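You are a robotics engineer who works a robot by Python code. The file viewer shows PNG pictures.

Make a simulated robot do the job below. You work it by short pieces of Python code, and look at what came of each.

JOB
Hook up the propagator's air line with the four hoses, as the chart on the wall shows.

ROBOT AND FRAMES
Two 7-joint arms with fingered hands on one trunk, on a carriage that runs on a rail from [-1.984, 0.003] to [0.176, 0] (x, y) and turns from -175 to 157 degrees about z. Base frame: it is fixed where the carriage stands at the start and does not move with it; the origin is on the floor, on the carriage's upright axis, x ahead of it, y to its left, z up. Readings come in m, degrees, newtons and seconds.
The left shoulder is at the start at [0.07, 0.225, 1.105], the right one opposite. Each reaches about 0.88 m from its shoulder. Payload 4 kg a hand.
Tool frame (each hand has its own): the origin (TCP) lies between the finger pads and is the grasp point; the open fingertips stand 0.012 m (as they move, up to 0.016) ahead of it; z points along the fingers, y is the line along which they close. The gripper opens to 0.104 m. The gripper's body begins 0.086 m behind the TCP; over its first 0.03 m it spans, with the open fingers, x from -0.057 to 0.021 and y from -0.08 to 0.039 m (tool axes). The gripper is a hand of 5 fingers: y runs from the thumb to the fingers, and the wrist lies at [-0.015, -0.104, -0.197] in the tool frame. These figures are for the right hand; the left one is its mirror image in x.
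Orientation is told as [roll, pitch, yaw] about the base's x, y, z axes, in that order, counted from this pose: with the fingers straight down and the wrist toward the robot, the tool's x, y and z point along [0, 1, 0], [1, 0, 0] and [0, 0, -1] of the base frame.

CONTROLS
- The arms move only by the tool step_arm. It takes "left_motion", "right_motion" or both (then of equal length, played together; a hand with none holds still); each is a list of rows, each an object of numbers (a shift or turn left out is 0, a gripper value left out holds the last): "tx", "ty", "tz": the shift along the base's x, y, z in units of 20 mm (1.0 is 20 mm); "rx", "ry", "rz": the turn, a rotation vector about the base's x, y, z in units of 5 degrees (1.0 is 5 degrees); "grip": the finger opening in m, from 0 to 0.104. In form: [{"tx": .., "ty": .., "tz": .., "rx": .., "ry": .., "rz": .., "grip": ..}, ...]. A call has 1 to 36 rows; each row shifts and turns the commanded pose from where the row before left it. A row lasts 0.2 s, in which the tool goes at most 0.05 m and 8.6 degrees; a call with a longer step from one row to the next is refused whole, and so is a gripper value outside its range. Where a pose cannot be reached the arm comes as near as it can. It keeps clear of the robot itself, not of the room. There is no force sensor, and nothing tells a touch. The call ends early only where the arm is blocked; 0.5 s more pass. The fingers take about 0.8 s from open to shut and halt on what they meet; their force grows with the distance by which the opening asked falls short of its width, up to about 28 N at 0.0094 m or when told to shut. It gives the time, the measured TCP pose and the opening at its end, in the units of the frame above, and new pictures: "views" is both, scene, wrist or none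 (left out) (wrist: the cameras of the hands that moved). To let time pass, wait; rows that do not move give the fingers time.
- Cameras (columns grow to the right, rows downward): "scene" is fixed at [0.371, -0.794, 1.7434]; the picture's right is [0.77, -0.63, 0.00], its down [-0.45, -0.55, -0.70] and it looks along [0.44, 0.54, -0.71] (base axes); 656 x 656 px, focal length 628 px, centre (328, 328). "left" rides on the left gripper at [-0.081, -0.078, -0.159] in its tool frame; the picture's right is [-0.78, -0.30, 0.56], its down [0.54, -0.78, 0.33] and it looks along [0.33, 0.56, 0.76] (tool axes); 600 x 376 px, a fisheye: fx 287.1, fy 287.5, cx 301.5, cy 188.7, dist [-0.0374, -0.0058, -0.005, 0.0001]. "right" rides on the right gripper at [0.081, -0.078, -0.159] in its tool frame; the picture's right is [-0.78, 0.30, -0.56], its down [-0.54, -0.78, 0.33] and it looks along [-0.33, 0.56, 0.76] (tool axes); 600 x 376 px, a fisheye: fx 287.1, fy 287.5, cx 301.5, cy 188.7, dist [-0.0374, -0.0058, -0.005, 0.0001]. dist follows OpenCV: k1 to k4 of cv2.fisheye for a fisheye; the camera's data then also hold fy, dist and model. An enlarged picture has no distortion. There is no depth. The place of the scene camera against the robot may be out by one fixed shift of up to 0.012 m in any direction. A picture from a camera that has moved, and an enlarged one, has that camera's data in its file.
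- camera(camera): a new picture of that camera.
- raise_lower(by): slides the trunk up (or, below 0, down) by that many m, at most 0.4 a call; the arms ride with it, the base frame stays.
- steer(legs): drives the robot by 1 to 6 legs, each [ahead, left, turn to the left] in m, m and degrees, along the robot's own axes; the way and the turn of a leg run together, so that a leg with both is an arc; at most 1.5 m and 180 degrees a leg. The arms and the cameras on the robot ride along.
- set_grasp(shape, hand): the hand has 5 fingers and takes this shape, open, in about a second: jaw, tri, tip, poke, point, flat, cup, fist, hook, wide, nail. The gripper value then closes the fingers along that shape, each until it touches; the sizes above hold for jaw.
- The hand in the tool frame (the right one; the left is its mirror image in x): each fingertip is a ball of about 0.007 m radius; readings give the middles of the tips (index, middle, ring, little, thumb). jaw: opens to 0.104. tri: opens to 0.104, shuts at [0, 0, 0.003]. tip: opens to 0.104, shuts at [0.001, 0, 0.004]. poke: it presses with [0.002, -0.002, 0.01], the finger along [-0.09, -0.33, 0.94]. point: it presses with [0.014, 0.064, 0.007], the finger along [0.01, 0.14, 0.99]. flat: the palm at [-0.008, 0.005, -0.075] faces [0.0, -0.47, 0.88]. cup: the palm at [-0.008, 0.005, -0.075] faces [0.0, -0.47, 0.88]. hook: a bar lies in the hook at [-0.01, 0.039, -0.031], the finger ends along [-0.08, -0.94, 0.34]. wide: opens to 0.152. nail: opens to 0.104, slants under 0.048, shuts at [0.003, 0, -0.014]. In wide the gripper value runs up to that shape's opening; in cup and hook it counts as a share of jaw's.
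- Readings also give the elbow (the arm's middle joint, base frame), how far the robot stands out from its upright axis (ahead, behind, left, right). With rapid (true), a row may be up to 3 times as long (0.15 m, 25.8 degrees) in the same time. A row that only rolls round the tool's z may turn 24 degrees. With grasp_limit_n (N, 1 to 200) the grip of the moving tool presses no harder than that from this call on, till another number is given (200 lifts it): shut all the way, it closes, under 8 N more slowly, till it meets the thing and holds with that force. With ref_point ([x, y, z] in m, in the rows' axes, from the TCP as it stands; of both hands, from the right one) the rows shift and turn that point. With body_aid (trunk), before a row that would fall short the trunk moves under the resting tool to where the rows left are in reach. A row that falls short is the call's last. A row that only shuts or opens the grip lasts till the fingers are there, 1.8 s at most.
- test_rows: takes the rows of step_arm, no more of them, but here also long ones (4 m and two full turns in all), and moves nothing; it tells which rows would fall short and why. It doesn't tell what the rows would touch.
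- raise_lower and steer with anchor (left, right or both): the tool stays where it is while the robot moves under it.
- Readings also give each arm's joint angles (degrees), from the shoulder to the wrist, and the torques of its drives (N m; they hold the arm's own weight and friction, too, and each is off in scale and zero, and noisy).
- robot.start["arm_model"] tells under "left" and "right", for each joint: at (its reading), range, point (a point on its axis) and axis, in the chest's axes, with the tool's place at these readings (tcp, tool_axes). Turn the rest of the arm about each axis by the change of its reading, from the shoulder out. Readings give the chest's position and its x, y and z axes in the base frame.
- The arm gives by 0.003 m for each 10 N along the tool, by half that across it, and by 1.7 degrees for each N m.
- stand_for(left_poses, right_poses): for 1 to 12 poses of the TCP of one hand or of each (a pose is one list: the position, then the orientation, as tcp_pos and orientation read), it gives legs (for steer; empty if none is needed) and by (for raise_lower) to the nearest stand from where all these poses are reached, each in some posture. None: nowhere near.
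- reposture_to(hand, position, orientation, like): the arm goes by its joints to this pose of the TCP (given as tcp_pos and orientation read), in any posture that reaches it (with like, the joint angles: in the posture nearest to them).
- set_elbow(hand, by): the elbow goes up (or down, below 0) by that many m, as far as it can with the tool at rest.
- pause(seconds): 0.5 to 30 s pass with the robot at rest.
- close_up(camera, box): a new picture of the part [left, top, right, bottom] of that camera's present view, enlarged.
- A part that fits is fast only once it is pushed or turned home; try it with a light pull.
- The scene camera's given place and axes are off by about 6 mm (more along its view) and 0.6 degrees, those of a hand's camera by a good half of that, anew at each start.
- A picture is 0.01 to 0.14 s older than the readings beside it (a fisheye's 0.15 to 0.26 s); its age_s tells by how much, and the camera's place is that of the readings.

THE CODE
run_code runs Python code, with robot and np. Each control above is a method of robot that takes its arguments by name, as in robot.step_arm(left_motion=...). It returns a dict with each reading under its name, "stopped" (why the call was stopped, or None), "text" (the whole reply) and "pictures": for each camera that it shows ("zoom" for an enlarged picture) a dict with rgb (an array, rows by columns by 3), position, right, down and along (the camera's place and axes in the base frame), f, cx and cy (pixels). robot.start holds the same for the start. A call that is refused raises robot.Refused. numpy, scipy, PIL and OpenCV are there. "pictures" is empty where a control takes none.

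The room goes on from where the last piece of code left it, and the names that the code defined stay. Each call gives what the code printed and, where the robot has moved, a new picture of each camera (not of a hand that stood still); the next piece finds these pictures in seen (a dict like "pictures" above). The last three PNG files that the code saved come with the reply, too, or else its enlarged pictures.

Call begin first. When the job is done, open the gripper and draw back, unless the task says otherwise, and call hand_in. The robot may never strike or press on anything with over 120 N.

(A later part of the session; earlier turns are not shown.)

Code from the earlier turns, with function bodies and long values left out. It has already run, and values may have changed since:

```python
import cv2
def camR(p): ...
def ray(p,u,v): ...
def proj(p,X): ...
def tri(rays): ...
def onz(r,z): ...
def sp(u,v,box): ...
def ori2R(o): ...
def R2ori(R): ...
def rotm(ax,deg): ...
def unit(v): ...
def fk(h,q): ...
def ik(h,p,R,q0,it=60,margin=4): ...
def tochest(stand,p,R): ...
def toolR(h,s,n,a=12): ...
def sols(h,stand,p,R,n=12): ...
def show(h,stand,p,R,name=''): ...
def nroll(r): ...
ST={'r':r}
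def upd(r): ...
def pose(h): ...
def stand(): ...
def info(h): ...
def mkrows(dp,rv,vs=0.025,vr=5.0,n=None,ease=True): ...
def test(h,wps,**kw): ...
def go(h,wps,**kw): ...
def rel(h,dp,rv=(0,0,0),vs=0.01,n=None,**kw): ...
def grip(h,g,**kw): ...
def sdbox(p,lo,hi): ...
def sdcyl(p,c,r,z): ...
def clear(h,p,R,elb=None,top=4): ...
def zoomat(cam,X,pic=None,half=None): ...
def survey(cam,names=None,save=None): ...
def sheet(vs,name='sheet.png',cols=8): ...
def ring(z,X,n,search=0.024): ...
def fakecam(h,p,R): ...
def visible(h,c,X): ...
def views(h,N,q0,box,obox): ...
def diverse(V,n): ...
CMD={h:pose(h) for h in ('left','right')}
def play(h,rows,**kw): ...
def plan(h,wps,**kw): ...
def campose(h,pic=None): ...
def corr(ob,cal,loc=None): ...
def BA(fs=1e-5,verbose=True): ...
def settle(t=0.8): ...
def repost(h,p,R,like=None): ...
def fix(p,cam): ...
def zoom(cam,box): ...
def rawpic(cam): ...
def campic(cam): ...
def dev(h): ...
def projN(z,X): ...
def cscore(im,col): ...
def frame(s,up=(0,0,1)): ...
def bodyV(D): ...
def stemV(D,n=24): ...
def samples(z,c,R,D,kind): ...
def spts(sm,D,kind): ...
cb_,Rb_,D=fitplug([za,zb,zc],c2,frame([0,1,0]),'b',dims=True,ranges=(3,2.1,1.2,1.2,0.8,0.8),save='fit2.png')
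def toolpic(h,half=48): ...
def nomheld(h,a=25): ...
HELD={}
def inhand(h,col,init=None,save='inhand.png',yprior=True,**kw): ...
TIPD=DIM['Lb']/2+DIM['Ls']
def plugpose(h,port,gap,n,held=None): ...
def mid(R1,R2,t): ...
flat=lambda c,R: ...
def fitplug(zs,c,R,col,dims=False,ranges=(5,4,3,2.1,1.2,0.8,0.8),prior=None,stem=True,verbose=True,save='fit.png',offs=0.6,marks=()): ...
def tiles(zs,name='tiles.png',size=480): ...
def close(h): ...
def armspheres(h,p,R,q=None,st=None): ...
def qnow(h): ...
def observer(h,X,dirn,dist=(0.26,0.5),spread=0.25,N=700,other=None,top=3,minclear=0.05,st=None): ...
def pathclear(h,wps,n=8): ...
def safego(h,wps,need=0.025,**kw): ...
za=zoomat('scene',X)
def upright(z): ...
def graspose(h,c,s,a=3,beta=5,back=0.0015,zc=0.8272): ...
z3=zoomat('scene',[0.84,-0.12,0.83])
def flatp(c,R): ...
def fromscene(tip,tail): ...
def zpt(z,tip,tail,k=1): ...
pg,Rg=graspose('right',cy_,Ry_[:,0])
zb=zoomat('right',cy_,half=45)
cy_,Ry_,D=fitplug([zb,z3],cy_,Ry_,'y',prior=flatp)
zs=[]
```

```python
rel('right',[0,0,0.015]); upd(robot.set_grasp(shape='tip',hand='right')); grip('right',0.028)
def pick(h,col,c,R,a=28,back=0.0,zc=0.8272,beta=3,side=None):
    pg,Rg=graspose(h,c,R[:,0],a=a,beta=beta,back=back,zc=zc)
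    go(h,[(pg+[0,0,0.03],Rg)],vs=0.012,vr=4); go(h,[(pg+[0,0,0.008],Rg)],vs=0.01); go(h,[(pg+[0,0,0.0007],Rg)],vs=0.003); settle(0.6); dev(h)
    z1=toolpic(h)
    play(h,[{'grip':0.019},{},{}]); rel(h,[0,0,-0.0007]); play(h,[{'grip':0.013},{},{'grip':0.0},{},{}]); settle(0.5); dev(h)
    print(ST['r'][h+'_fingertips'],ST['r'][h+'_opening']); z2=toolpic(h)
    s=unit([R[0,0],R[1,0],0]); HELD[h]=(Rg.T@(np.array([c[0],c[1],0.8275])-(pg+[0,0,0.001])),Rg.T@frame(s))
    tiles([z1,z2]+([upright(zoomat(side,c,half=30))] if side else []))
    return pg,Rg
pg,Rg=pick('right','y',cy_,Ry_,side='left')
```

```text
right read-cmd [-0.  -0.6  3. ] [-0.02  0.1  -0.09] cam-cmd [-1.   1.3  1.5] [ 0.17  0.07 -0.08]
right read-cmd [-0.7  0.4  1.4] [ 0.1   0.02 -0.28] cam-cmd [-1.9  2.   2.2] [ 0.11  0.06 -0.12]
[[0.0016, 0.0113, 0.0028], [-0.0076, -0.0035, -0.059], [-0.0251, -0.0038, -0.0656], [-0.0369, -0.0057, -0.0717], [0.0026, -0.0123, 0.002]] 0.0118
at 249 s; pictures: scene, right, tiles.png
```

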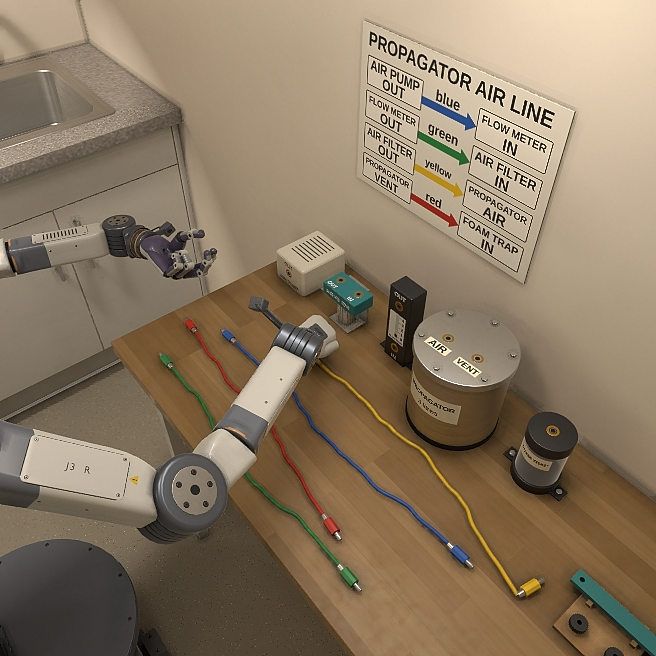

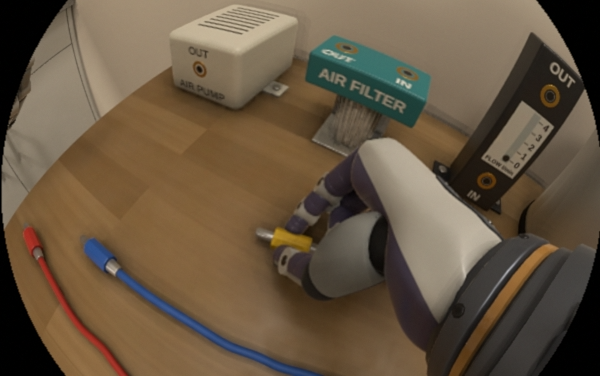

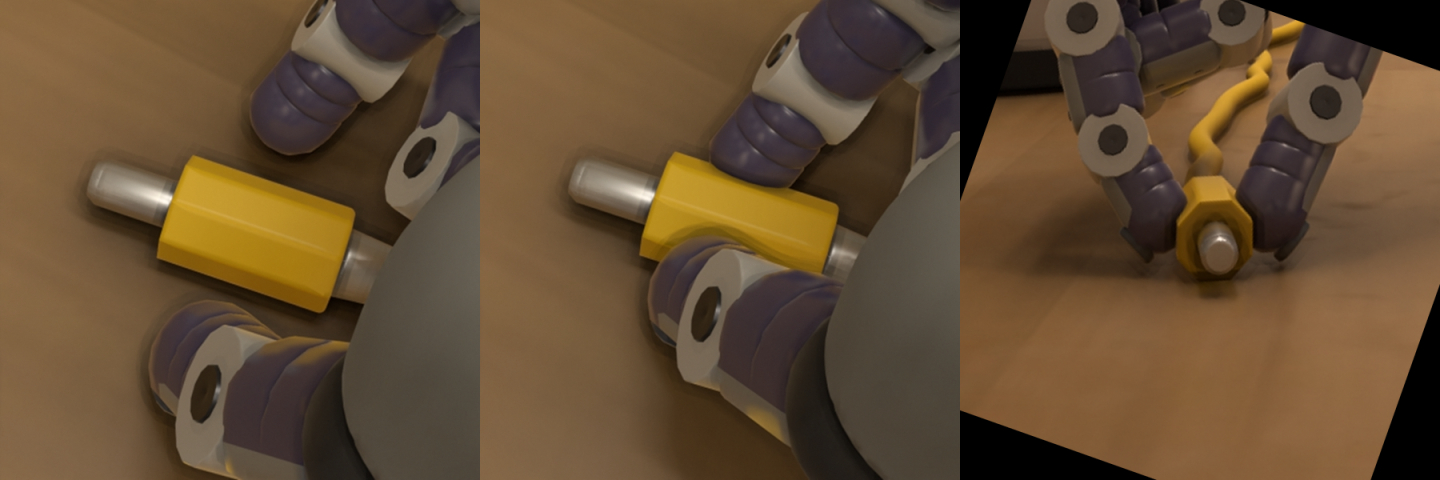

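```python
def yp(h,psi,phi,a=28):
    """stem azimuth psi from +y (right hand) and nose-down angle phi, the closing axis level"""
    ps,ph=np.radians(psi),np.radians(phi); hz=np.array([-np.sin(ps),np.cos(ps),0])
    return toolR(h,hz*np.cos(ph)+np.array([0,0,-np.sin(ph)]),-hz*np.sin(ph)+np.array([0,0,-np.cos(ph)]),a)
def qpath(h,wps,n=4):
    p,R=CMD[h]; q=qnow(h); st=stand()
    for p2,R2 in wps:
        for t in np.linspace(0,1,3*n+1)[1:]:
            q,e=ik(h,*tochest(st,p+(np.array(p2)-p)*t,mid(R,R2,t)),q,it=8,margin=1)
        print('  q',np.round(q),'e %.4f'%e); p,R=np.array(p2),R2
wps=[(pg+[0,0,0.02],Rg),([0.83,-0.13,0.96],yp('right',25,-5)),([0.81,-0.23,1.07],yp('right',72,35)),([0.82,-0.32,1.11],yp('right',98,85)),([0.84,-0.36,1.11],yp('right',104,125))]
qpath('right',wps)
safego('right',wps,need=0.0,vs=0.025,vr=5.5); settle(0.6); info('right')
zs=[toolpic('right'),zoomat('scene',CMD['right'][0]+[0,-0.03,0.03],half=90)]
settle(4); zs+=[toolpic('right'),zoomat('scene',CMD['right'][0]+[0,-0.03,0.03],half=90)]
sheet([cv2.resize(z['rgb'],(480,480)) for z in zs],'tiles.png',cols=4)
```

```text
q [ 48.  30. -53.  70.  65. -42.  22.] e 0.0000
  q [ 56.  34. -47.  73.  86. -62.   6.] e 0.0000
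  q [ 71.  44. -51.  79.  92. -81. -45.] e 0.0000
  q [  49.   62.  -31.   92.  107.  -56. -106.] e 0.0000
  q [  27.   32.   14.   81.  109.  -69. -159.] e 0.0001
path ((-0.003, 'tcp', 'table'), 0.189, 0.0001) reach
NOT MOVED
right [0.8573, -0.111, 0.8312] [28.1, -3.0, 10.1] open 0.0118 q [47.7, 28.8, -54.5, 67.6, 66.5, -39.7, 20.3] elb [0.4812, -0.3758, 1.0266] chest [0.1739, 0.0009, 1.2239] 0.3
at 254 s; pictures: scene, tiles.png
```

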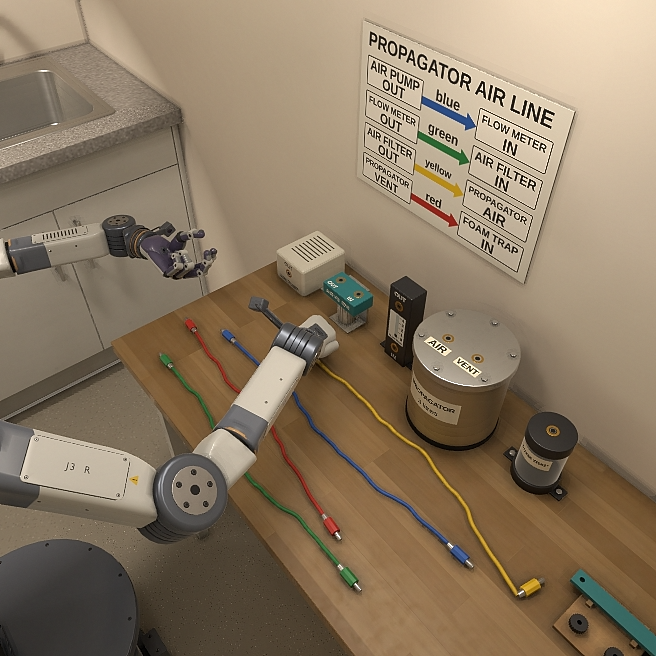

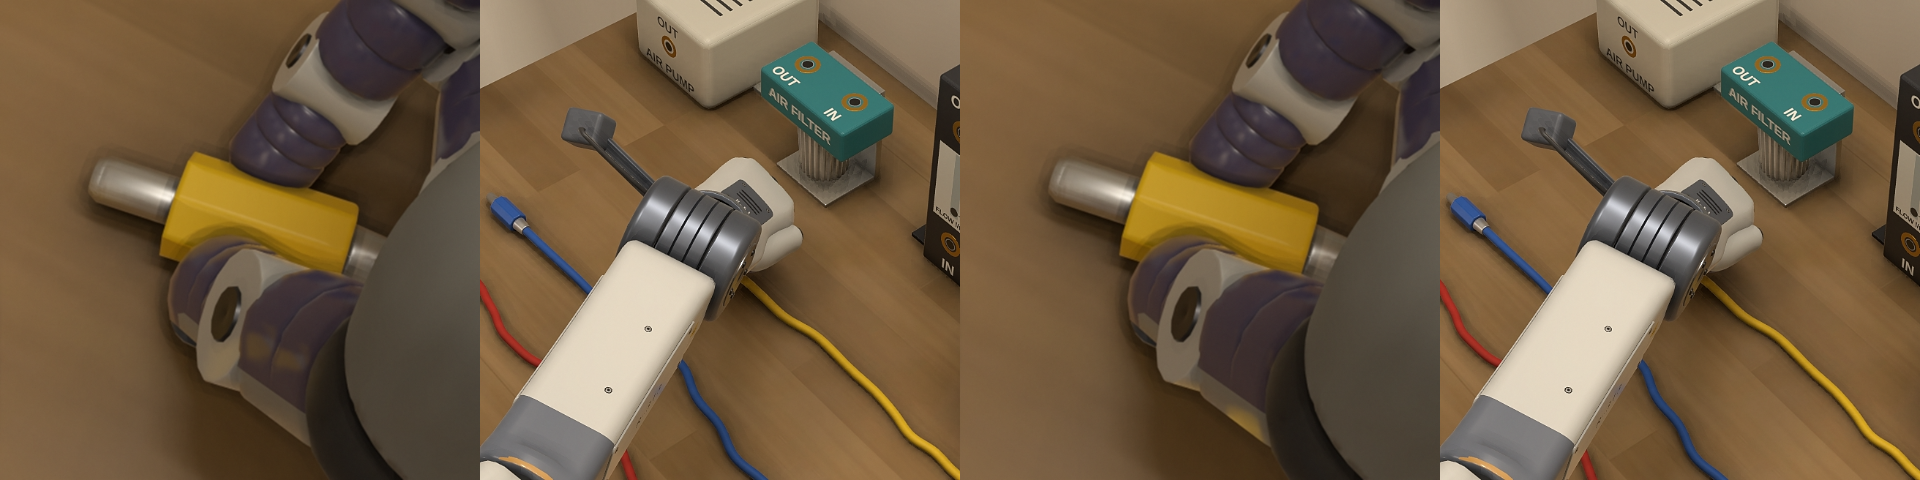

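```python
wps[-1]=([0.84,-0.36,1.11],yp('right',104,120))
safego('right',wps,need=-0.005,vs=0.025,vr=5.5); settle(0.6); info('right')
zs=[toolpic('right'),zoomat('scene',CMD['right'][0]+[0,-0.03,0.03],half=90)]
settle(3); zs+=[toolpic('right'),zoomat('scene',CMD['right'][0]+[0,-0.03,0.03],half=90)]
sheet([cv2.resize(z['rgb'],(480,480)) for z in zs],'tiles.png',cols=4)
```

```text
path ((-0.003, 'tcp', 'table'), 0.189, 0.0001) reach
right [0.841, -0.3588, 1.1093] [-92.0, 0.2, 104.1] open 0.0 q [27.1, 49.1, -6.0, 81.6, 128.1, -55.0, -161.5] elb [0.3642, -0.4794, 1.0364] chest [0.1743, -0.0012, 1.2264] 0.3
at 266 s; pictures: scene, right, tiles.png
```

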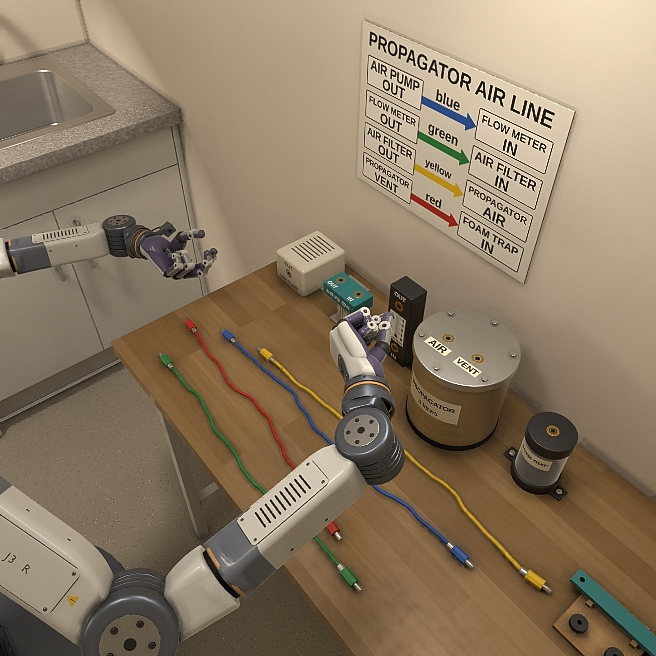

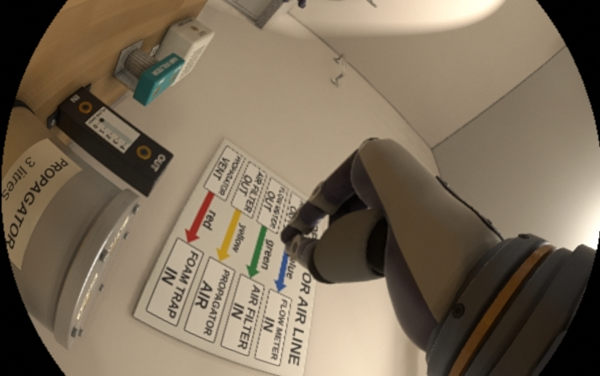

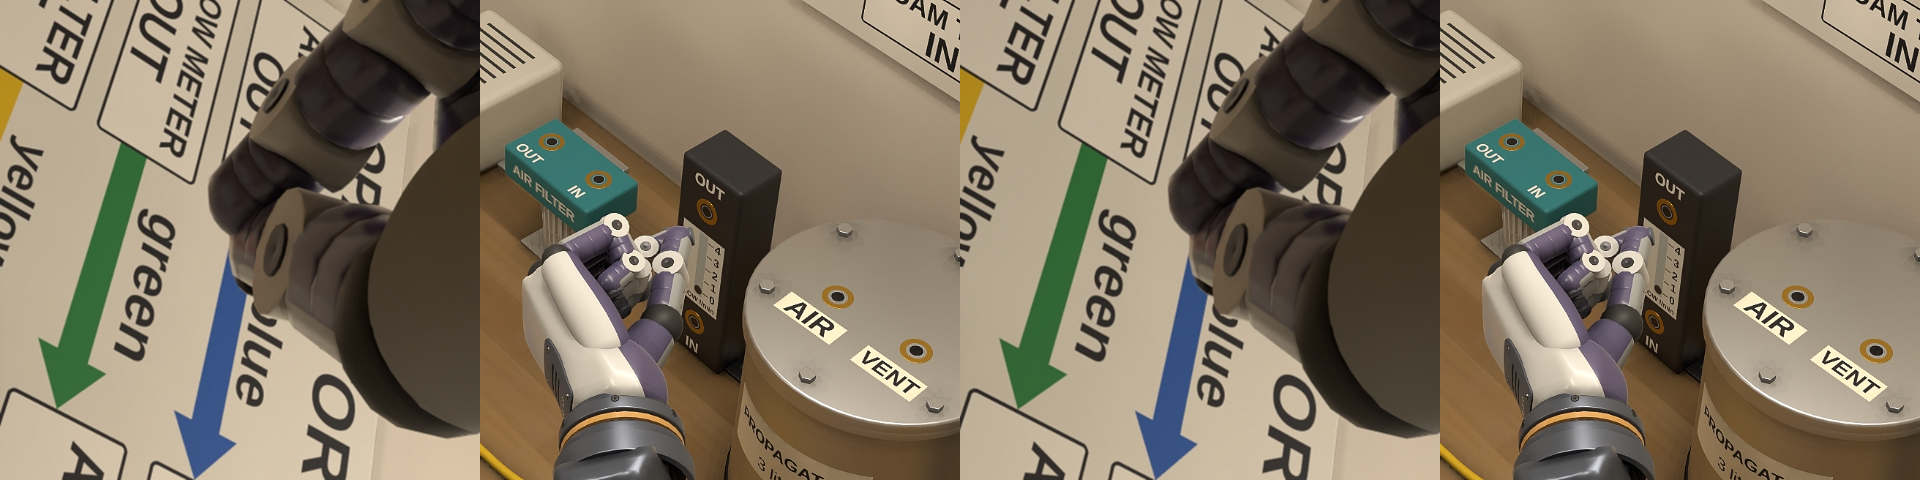

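```python
z3=zoomat('scene',[0.80,-0.085,0.83])
safego('right',[([0.80,-0.30,1.10],yp('right',90,70)),([0.79,-0.2,1.04],yp('right',50,20)),([0.79,-0.11,0.93],yp('right',10,0,20))],vs=0.03,vr=7)
upd(robot.set_grasp(shape='nail',hand='right')); grip('right',0.026); settle(); info('right'); print(ST['r']['right_fingertips'])
def blob(z,col,X,rad=0.05):
    """first guess of a plug lying on the table: the thickest part of its colour near X"""
    res=0.0005; N=int(2*rad/res); g=(np.arange(N)-N/2)*res; A,B=np.meshgrid(g,g); W=np.stack([X[0]+A,X[1]+B,np.full_like(A,0.8285)],-1)
    uv=projN(z,W).astype('f4'); im=cv2.remap(z['rgb'],uv[...,0],uv[...,1],cv2.INTER_LINEAR); m=(cscore(im,col)>0).astype('u1')
    m2=cv2.morphologyEx(m,cv2.MORPH_OPEN,cv2.getStructuringElement(cv2.MORPH_ELLIPSE,(23,23))); n,lab,stt,cen=cv2.connectedComponentsWithStats(m2)
    k=1+stt[1:,4].argmax(); pts=np.stack([A[lab==k],B[lab==k]],-1); c=pts.mean(0)
    best=None
    for an in np.radians(np.arange(0,360,3)):
        d=np.array([np.cos(an),np.sin(an)]); t=np.linspace(0,1,10)[:,None]
        f=lambda a,b,o=0:cv2.remap(im,*[((c+d*(a+(b-a)*t)+np.array([-d[1],d[0]])*o)[:,i:i+1]/res+N/2).astype('f4') for i in(0,1)],cv2.INTER_LINEAR).astype('f4')[:,0]
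        grey=lambda p:np.mean((p.max(-1)-p.min(-1))/(p.max(-1)+10)<0.38)
        sc=grey(f(0.016,0.024))+grey(f(-0.016,-0.021))+0.5*np.mean(cscore(f(-0.025,-0.03),col)>0)-0.5*np.mean(cscore(f(0.025,0.03),col)>0)
        sc+=2*np.std((pts-c)@d)/np.std((pts-c)@np.array([-d[1],d[0]]))
        if best is None or sc>best[0]: best=(sc,d)
    return np.array([X[0]+c[0],X[1]+c[1],0.8275]),frame([best[1][0],best[1][1],0])
cy_,Ry_=blob(z3,'y',[0.80,-0.085]); print(cy_,Ry_[:,0])
zb=zoomat('right',cy_,half=45)
cy_,Ry_,D=fitplug([zb,z3],cy_,Ry_,'y',prior=flatp)
```

```text
path ((0.095, 'tcp', 'table'), 0.174, 0.0002) reach
right [0.7904, -0.1092, 0.9302] [20.1, -0.1, 10.0] open 0.0263 q [52.2, 38.7, -56.0, 95.8, 53.1, -59.3, 44.4] elb [0.4704, -0.4224, 1.0648] chest [0.1743, 0.0002, 1.2247] 0.3
[[0.0015, 0.0193, -0.0139], [-0.0086, -0.0036, -0.0467], [-0.0249, -0.0068, -0.0545], [-0.0367, -0.0073, -0.0611], [0.002, -0.0205, -0.015]]
[ 0.7983 -0.0814  0.8275] [-0.0523  0.9986  0.    ]
plug y c [ 0.7987 -0.0857  0.8281] s [-0.0748  0.9971 -0.0122] up [-0.1513  0.0007  0.9885] n 204 med 0.12 off [[0.7, 0.1], [-0.5, -0.4]]
at 276 s; pictures: scene, right, fit.png
```

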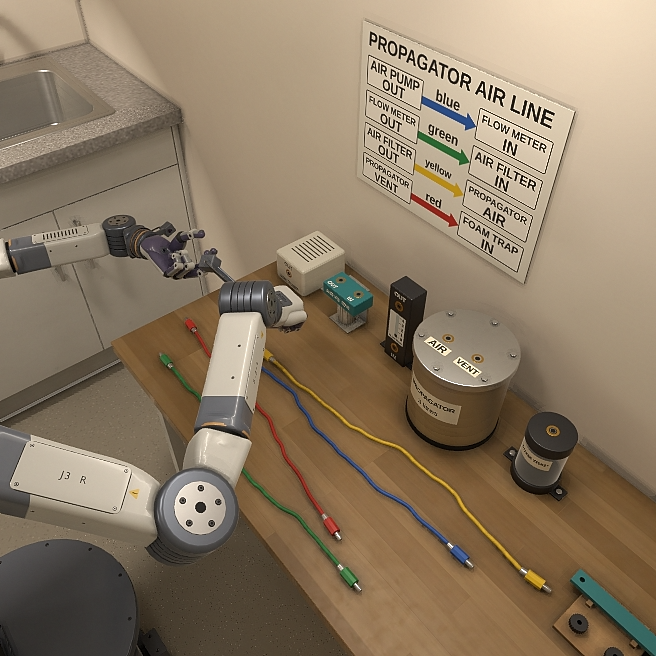

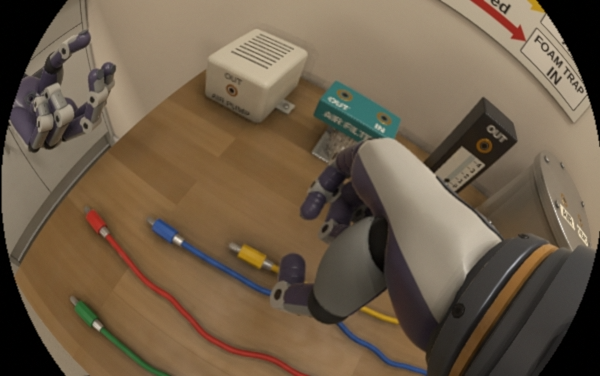

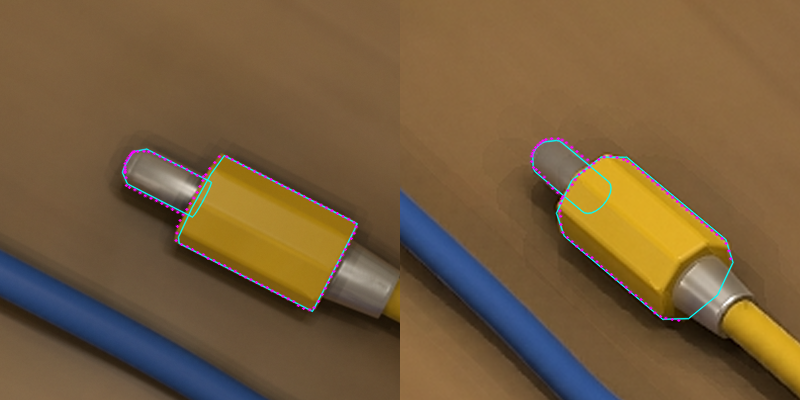

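```python
upd(robot.set_grasp(shape='tip',hand='right')); grip('right',0.022)
pg,Rg=pick('right','y',cy_+[0.0015,0,0],Ry_,a=20,beta=0,zc=0.829)
go('right',[(pg+[0,0,0.008],Rg),(pg+[0.045,0.045,0.008],rotm([0,0,1],-4)@Rg),(pg+[0.045,0.045,0.001],rotm([0,0,1],-4)@Rg)],vs=0.008)
play('right',[{'grip':0.012},{},{'grip':0.02},{},{'grip':0.028},{}]); rel('right',[0,0,0.04],vs=0.012)
upd(robot.set_grasp(shape='nail',hand='right')); grip('right',0.026); settle()
X=cy_+[0.046,0.045,0]; z3=zoomat('scene',X); zb=zoomat('right',X,half=55); zc=zoomat('left',X,half=30)
cy_,Ry_=blob(zb,'y',X,0.03); print(cy_,Ry_[:,0])
cy_,Ry_,D=fitplug([zb,z3],cy_,frame([0,1,0]),'y',prior=flatp)
```

```text
right read-cmd [ 0.2  0.2 -1.4] [-0.02  0.3  -0.19] cam-cmd [0.1 0.9 0.6] [-0.05  0.25 -0.15]
right read-cmd [-0.1 -0.7  1. ] [-0.01  0.1  -0.19] cam-cmd [0.1 1.  1. ] [-0.01  0.19 -0.17]
[[0.001, 0.0119, 0.0032], [-0.0084, -0.0025, -0.0588], [-0.0248, -0.0043, -0.0645], [-0.0376, -0.006, -0.0718], [-0.0001, -0.0113, 0.0028]] 0.012
Traceback (most recent call last):
  File "code42", line 7, in <module>
    cy_,Ry_=blob(zb,'y',X,0.03); print(cy_,Ry_[:,0])
            ~~~~^^^^^^^^^^^^^^^
  File "code41", line 9, in blob
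    k=1+stt[1:,4].argmax(); pts=np.stack([A[lab==k],B[lab==k]],-1); c=pts.mean(0)
        ~~~~~~~~~~~~~~~~^^
ValueError: attempt to get argmax of an empty sequence
at 299 s; pictures: scene, right, tiles.png
```

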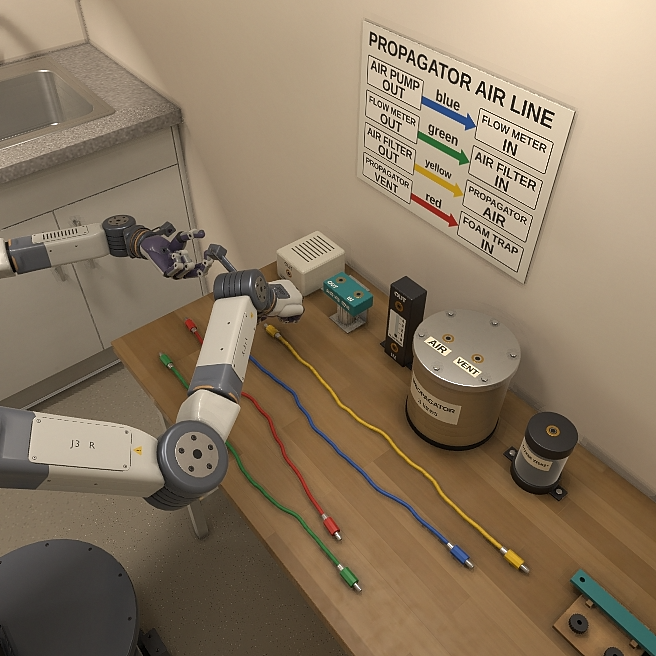

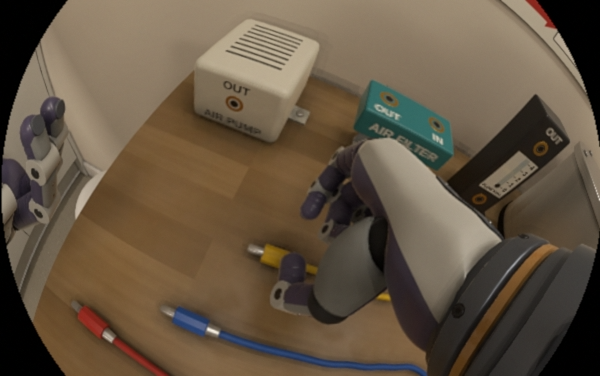

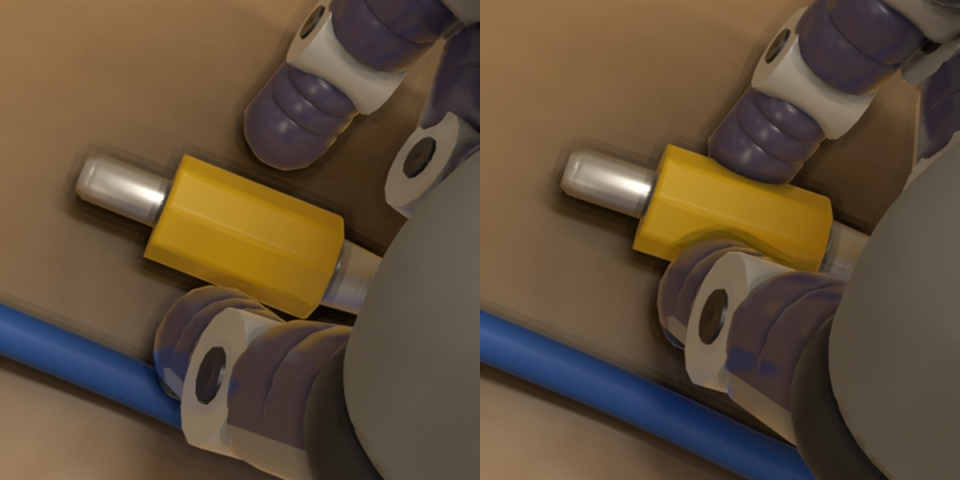

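```python
cy_,Ry_,D=fitplug([zb,z3],X,frame([0,1,0]),'y',prior=flatp)
PIN=np.array([0.0022,-0.0005,-0.0143])
pg,Rg=graspose('right',cy_,Ry_[:,0],a=15,beta=2,back=0.0,zc=0.8275); print(pg,clear('right',pg,Rg))
go('right',[(pg+[0,0,0.025],Rg)],vs=0.012,vr=4); go('right',[(pg+[0,0,0.004],Rg)],vs=0.006); settle(0.6); dev('right')
zs=[upright(zoomat('left',cy_,half=30))]
go('right',[(pg,Rg)],vs=0.002); settle(0.6); dev('right'); zs.append(upright(zoomat('left',cy_,half=30))); z1=toolpic('right',60)
play('right',[{'grip':0.018},{},{'grip':0.012},{},{}]); settle(0.6); dev('right'); print(ST['r']['right_fingertips'],ST['r']['right_opening'])
zs.append(upright(zoomat('left',cy_,half=30))); z2=toolpic('right',60)
tiles(zs+[z1,z2])
```

```text
plug y c [ 0.846  -0.0388  0.8273] s [-0.0485  0.9987  0.0155] up [ 0.144  -0.0084  0.9895] n 177 med 0.09 off [[0.1, -0.2], [-0.2, 0.3]] 
[ 0.847  -0.0372  0.8131] [(0.005, 'thb2', 'table'), (0.012, 'pip4', 'table'), (0.019, 'pip1', 'table'), (0.04, 'thb', 'table')]
right read-cmd [-0.6 -0.9 -0.4] [-0.01  0.2  -0.18] cam-cmd [-1.2 -0.3 -0.3] [-0.04  0.22 -0.2 ]
right read-cmd [0.  0.2 0.8] [-0.11  0.19 -0.08] cam-cmd [-1.   2.4  1.7] [ 0.01  0.11 -0.06]
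right read-cmd [-0.4  1.3  1.3] [-0.11  0.2  -0.18] cam-cmd [-1.3  2.5  1.1] [ 0.08  0.13 -0.08]
[[0.0039, 0.0128, -0.0144], [-0.0083, -0.0017, -0.0557], [-0.025, -0.0049, -0.0641], [-0.0367, -0.0057, -0.0686], [0.0027, -0.0131, -0.0161]] 0.0133
at 307 s; pictures: scene, right, fit.png, tiles.png
```

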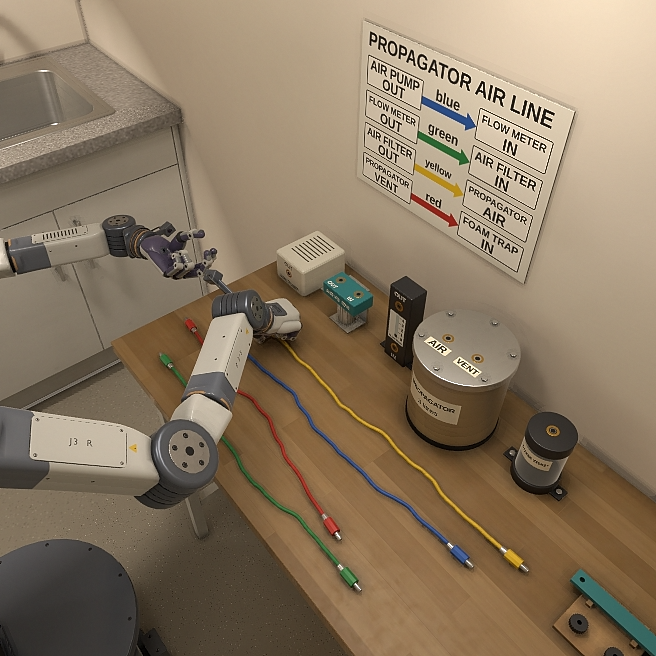

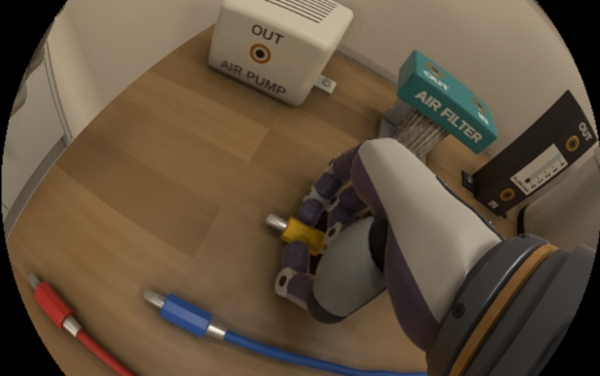

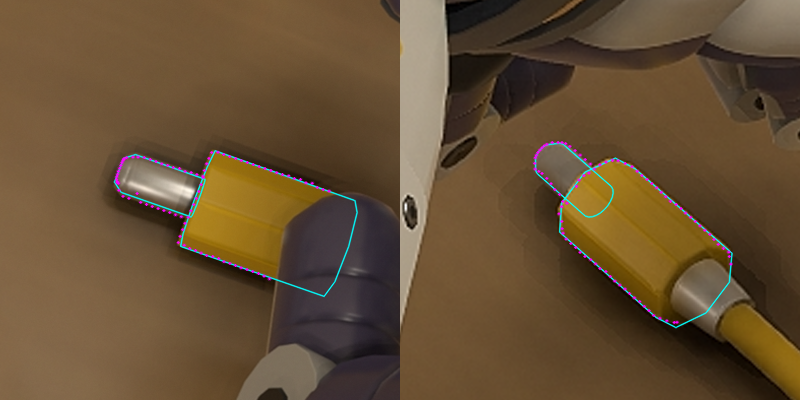

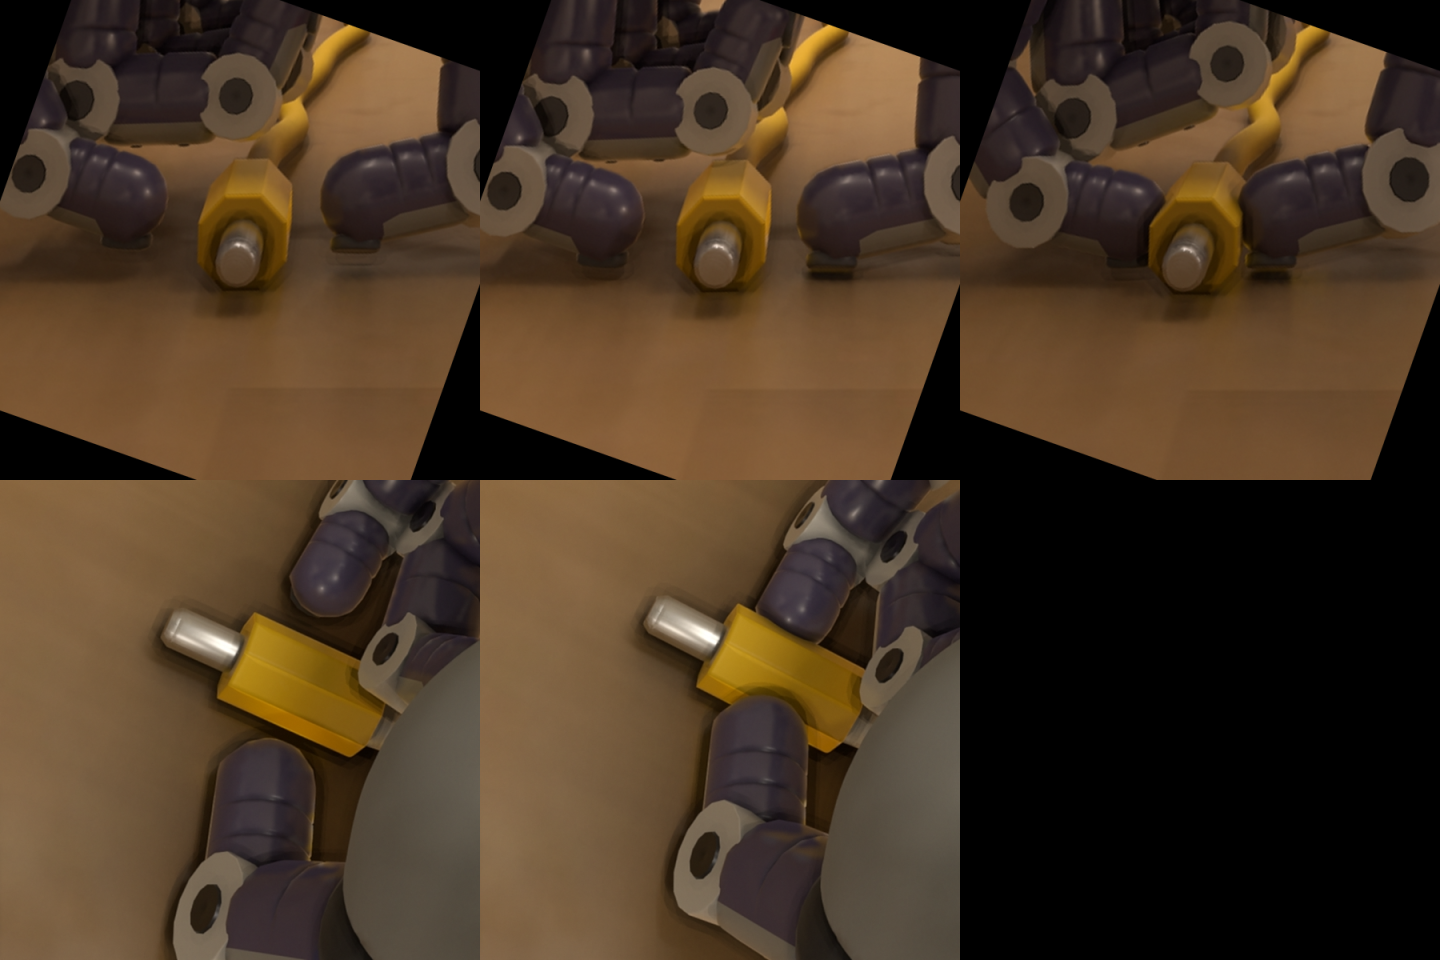

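```python
play('right',[{'grip':0.02},{},{'grip':0.028},{}]); rel('right',[0,0,0.06],vs=0.012)
upd(robot.set_grasp(shape='tip',hand='right')); grip('right',0.028); PIN=np.array([0.0005,0.0,0.003]); settle()
z3=zoomat('scene',cy_); zb=zoomat('right',cy_,half=50)
cy_,Ry_,D=fitplug([zb,z3],cy_,Ry_,'y',prior=flatp,save='f1.png')
zb=zoomat('right',cb_,half=50)
cb_,Rb_,D=fitplug([zb,za],cb_,frame(Rb_[:,0]),'b',prior=flatp,save='f2.png')
pg,Rg=pick('right','y',cy_,Ry_,a=25,beta=0,zc=0.8275,side='left')
```

```text
plug y c [ 0.8467 -0.0386  0.8276] s [0.0174 0.9998 0.0057] up [ 0.169  -0.0086  0.9856] n 177 med 0.12 off [[0.3, -0.1], [-0.4, 0.0]] 
plug b c [0.7683 0.0057 0.8279] s [-0.02    0.997  -0.0746] up [0.0822 0.076  0.9937] n 122 med 0.08 off [[0.2, 0.1], [0.0, 0.0]] 
right read-cmd [ 0.8 -0.   1.3] [-0.2 -0.1  0.1] cam-cmd [-1.1  2.1  1. ] [-0.11  0.03  0.06]
right read-cmd [-0.7  0.4  3.1] [-0.1 -0.2 -0. ] cam-cmd [-1.6  2.3  1.7] [-0.07 -0.16  0.05]
[[0.0008, 0.0103, 0.0027], [-0.008, -0.002, -0.0582], [-0.0255, -0.0051, -0.0646], [-0.0375, -0.0055, -0.0701], [0.001, -0.0126, 0.0018]] 0.0102
at 322 s; pictures: scene, right, f1.png, f2.png, tiles.png
```

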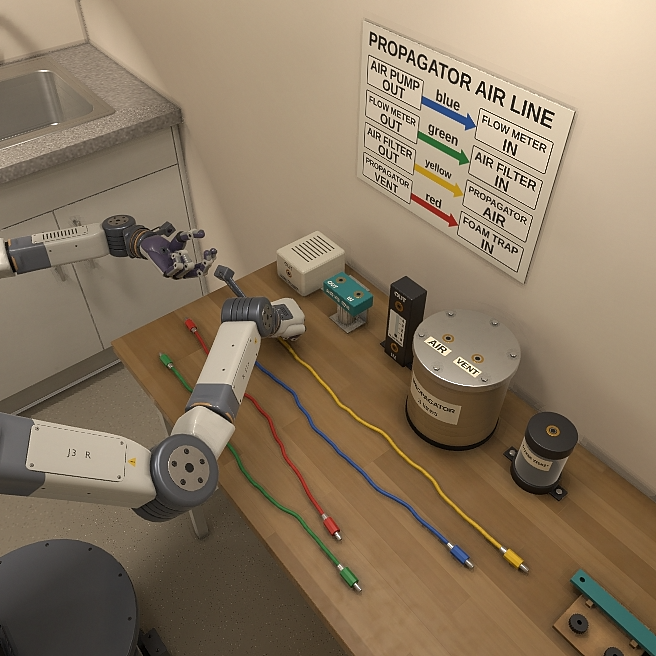

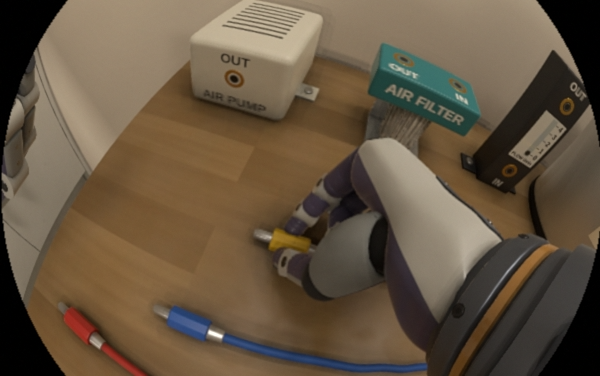

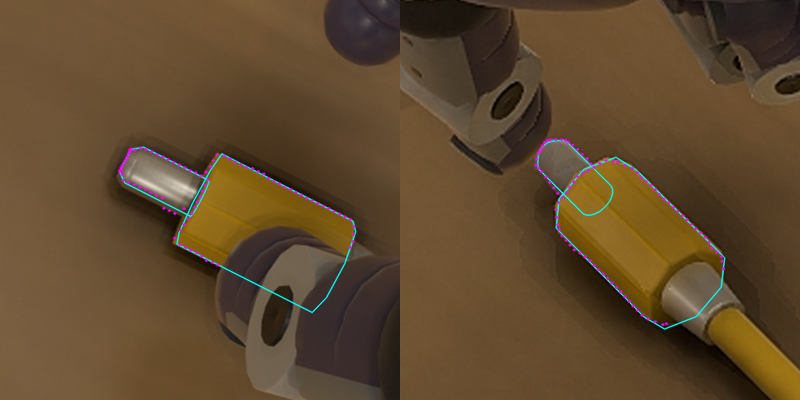

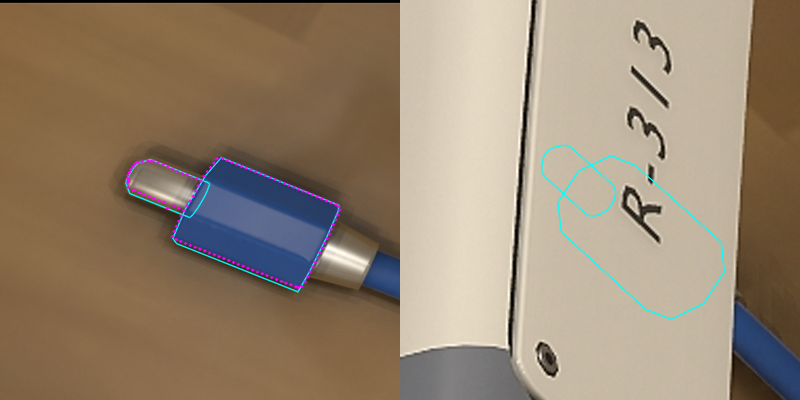

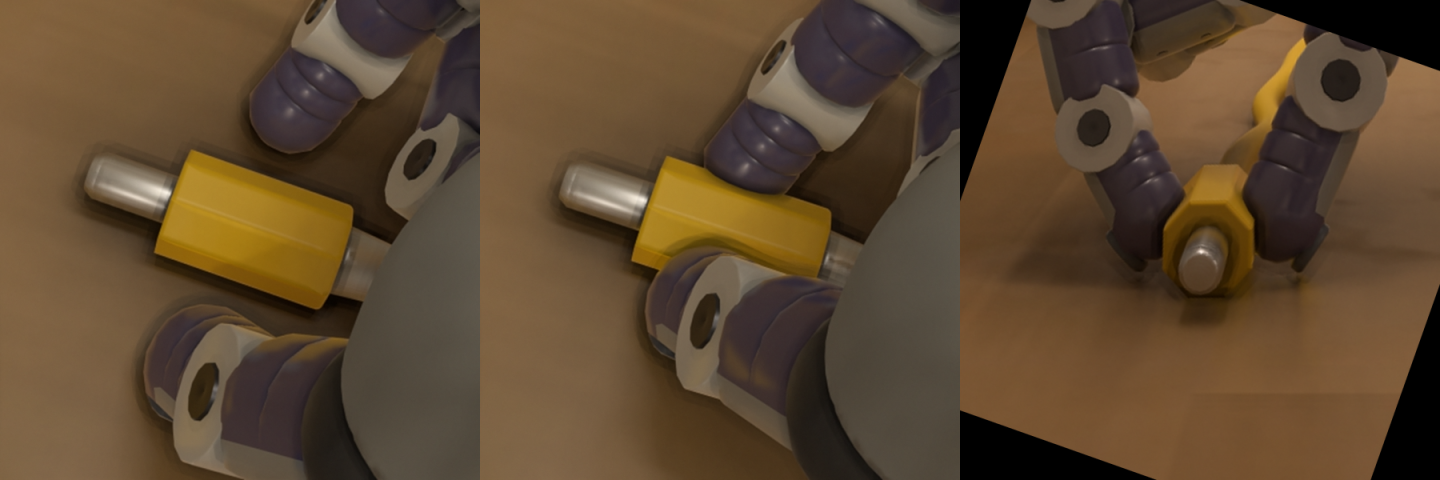

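```python
cb_=np.array([0.7685,0.006,0.8275]); sb=unit([-0.03,1,0])
c_t=Rg.T@(np.array([cy_[0],cy_[1],0.8275])-(pg+[0,0,0.002]))
ang=np.degrees(np.arctan2(sb[1],sb[0])-np.arctan2(Ry_[1,0],Ry_[0,0])); Rb=rotm([0,0,1],ang)@Rg
pb=cb_+[0,0,0.015]-Rb@c_t; print(pb,ang)
go('right',[(pg+[0,0,0.022],Rg),(pb+[0,0,0.006],Rb),(pb+[0,0,0.002],Rb)],vs=0.012); settle(0.6); dev('right')
z1=zoomat('left',cb_+[0,0,0.012],half=34); tiles([upright(z1),toolpic('right')],size=600)
```

```text
[0.7686 0.0043 0.847 ] 2.715621506621023
right read-cmd [ 0.1  2.  -1.3] [ 0.1  -0.1  -0.42] cam-cmd [ 0.   2.7 -0.4] [ 0.06 -0.14 -0.27]
at 325 s; pictures: scene, right, tiles.png
```

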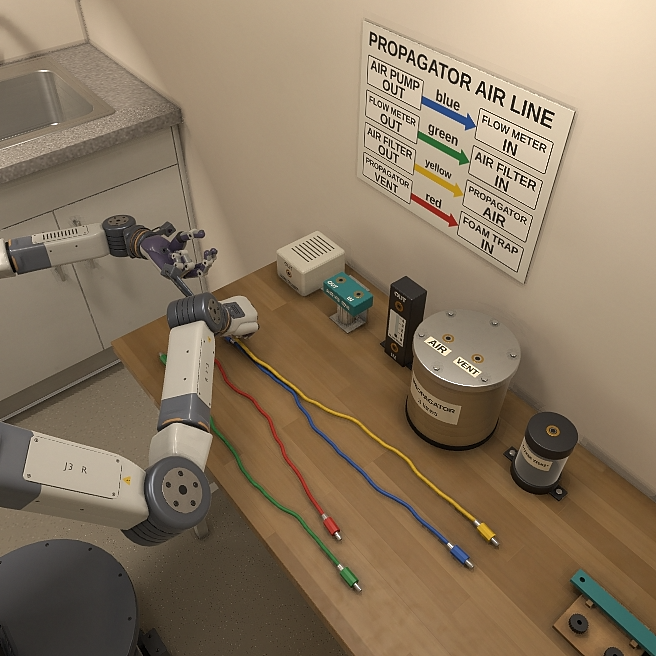

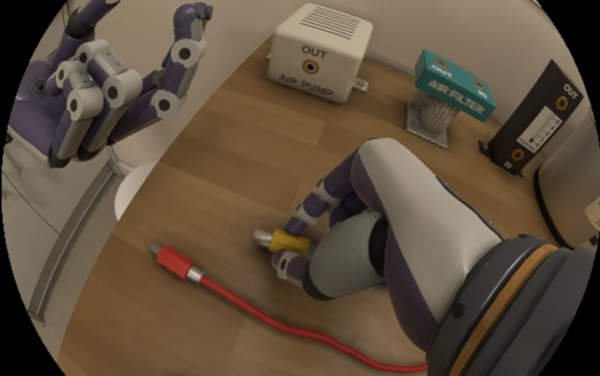

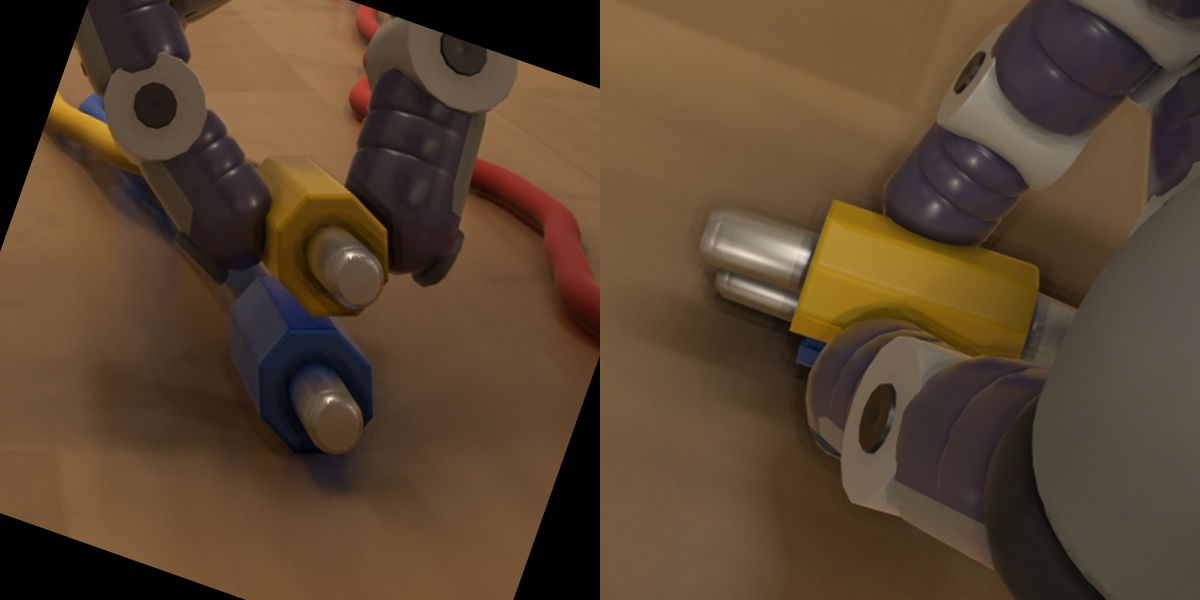

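```python
rel('right',[0.0015,-0.001,0],n=2); rel('right',[0,0,-0.0028],n=3); settle(0.5)
sv=lambda:upright(zoomat('left',cb_+[0,0,0.012],half=34))
zs=[sv()]
play('right',[{'grip':0.0135},{},{}]); settle(0.5); zs.append(sv()); print(ST['r']['right_fingertips'],ST['r']['right_opening'])
rel('right',[0,0,-0.003],n=4); settle(1.0); zs.append(sv()); dev('right')
tiles(zs,size=600)
```

```text
[[0.001, 0.0113, 0.0043], [-0.0088, -0.0041, -0.0549], [-0.0247, -0.0062, -0.0631], [-0.0358, -0.0068, -0.0679], [0.0013, -0.0144, 0.0016]] 0.0135
right read-cmd [0.3 0.5 1.1] [ 0.1  -0.1  -0.42] cam-cmd [-1.1  2.3  0.3] [ 0.03 -0.15 -0.21]
at 332 s; pictures: scene, right, tiles.png
```

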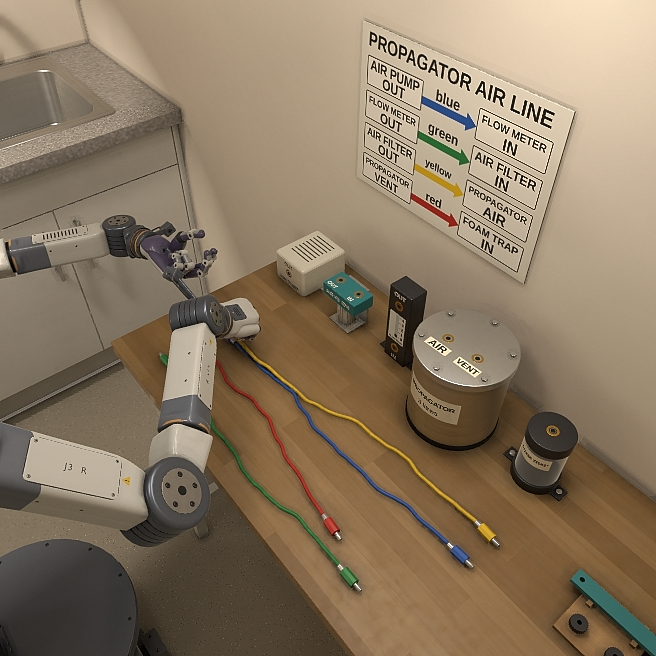

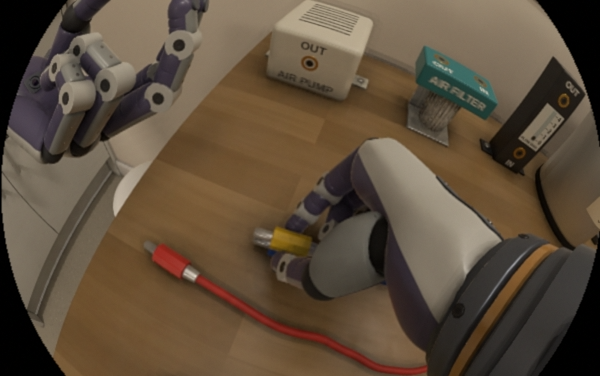

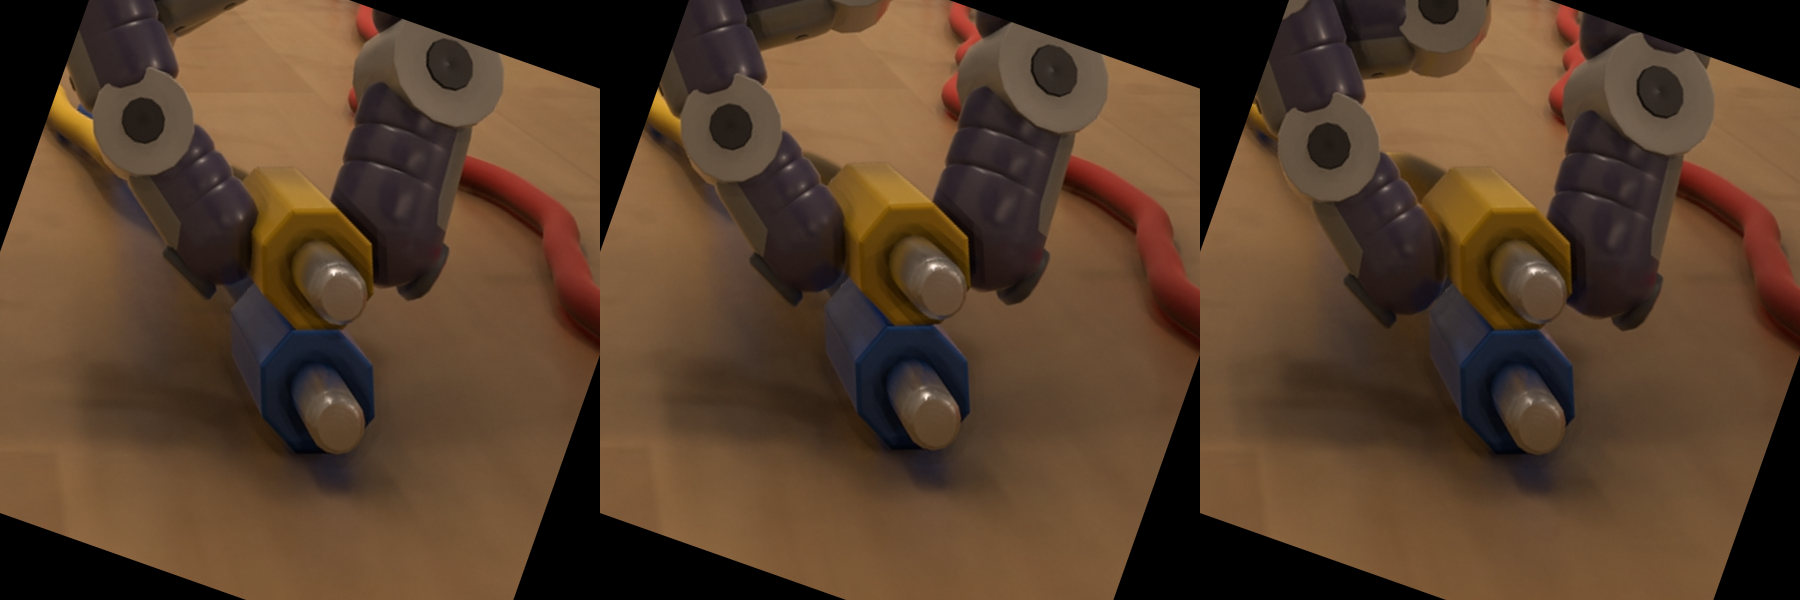

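```python
play('right',[{'grip':0.0168},{},{}]); rel('right',[0,0,0.0012],n=2); settle(0.5); zs=[sv()]
play('right',[{'grip':0.013},{},{'grip':0.0},{},{}]); settle(0.5); zs.append(sv()); dev('right'); print(ST['r']['right_fingertips'],ST['r']['right_opening'])
zs.append(toolpic('right')); tiles(zs,size=600)
```

```text
right read-cmd [ 0.2  0.6 -0.1] [ 0.1  -0.1  -0.42] cam-cmd [-1.1  2.4 -0.9] [ 0.03 -0.15 -0.21]
[[0.0016, 0.0044, 0.002], [-0.0083, -0.0011, -0.0591], [-0.0246, -0.0037, -0.067], [-0.0368, -0.0053, -0.0702], [0.0005, -0.0045, 0.0009]] 0.0064
at 337 s; pictures: scene, right, tiles.png
```

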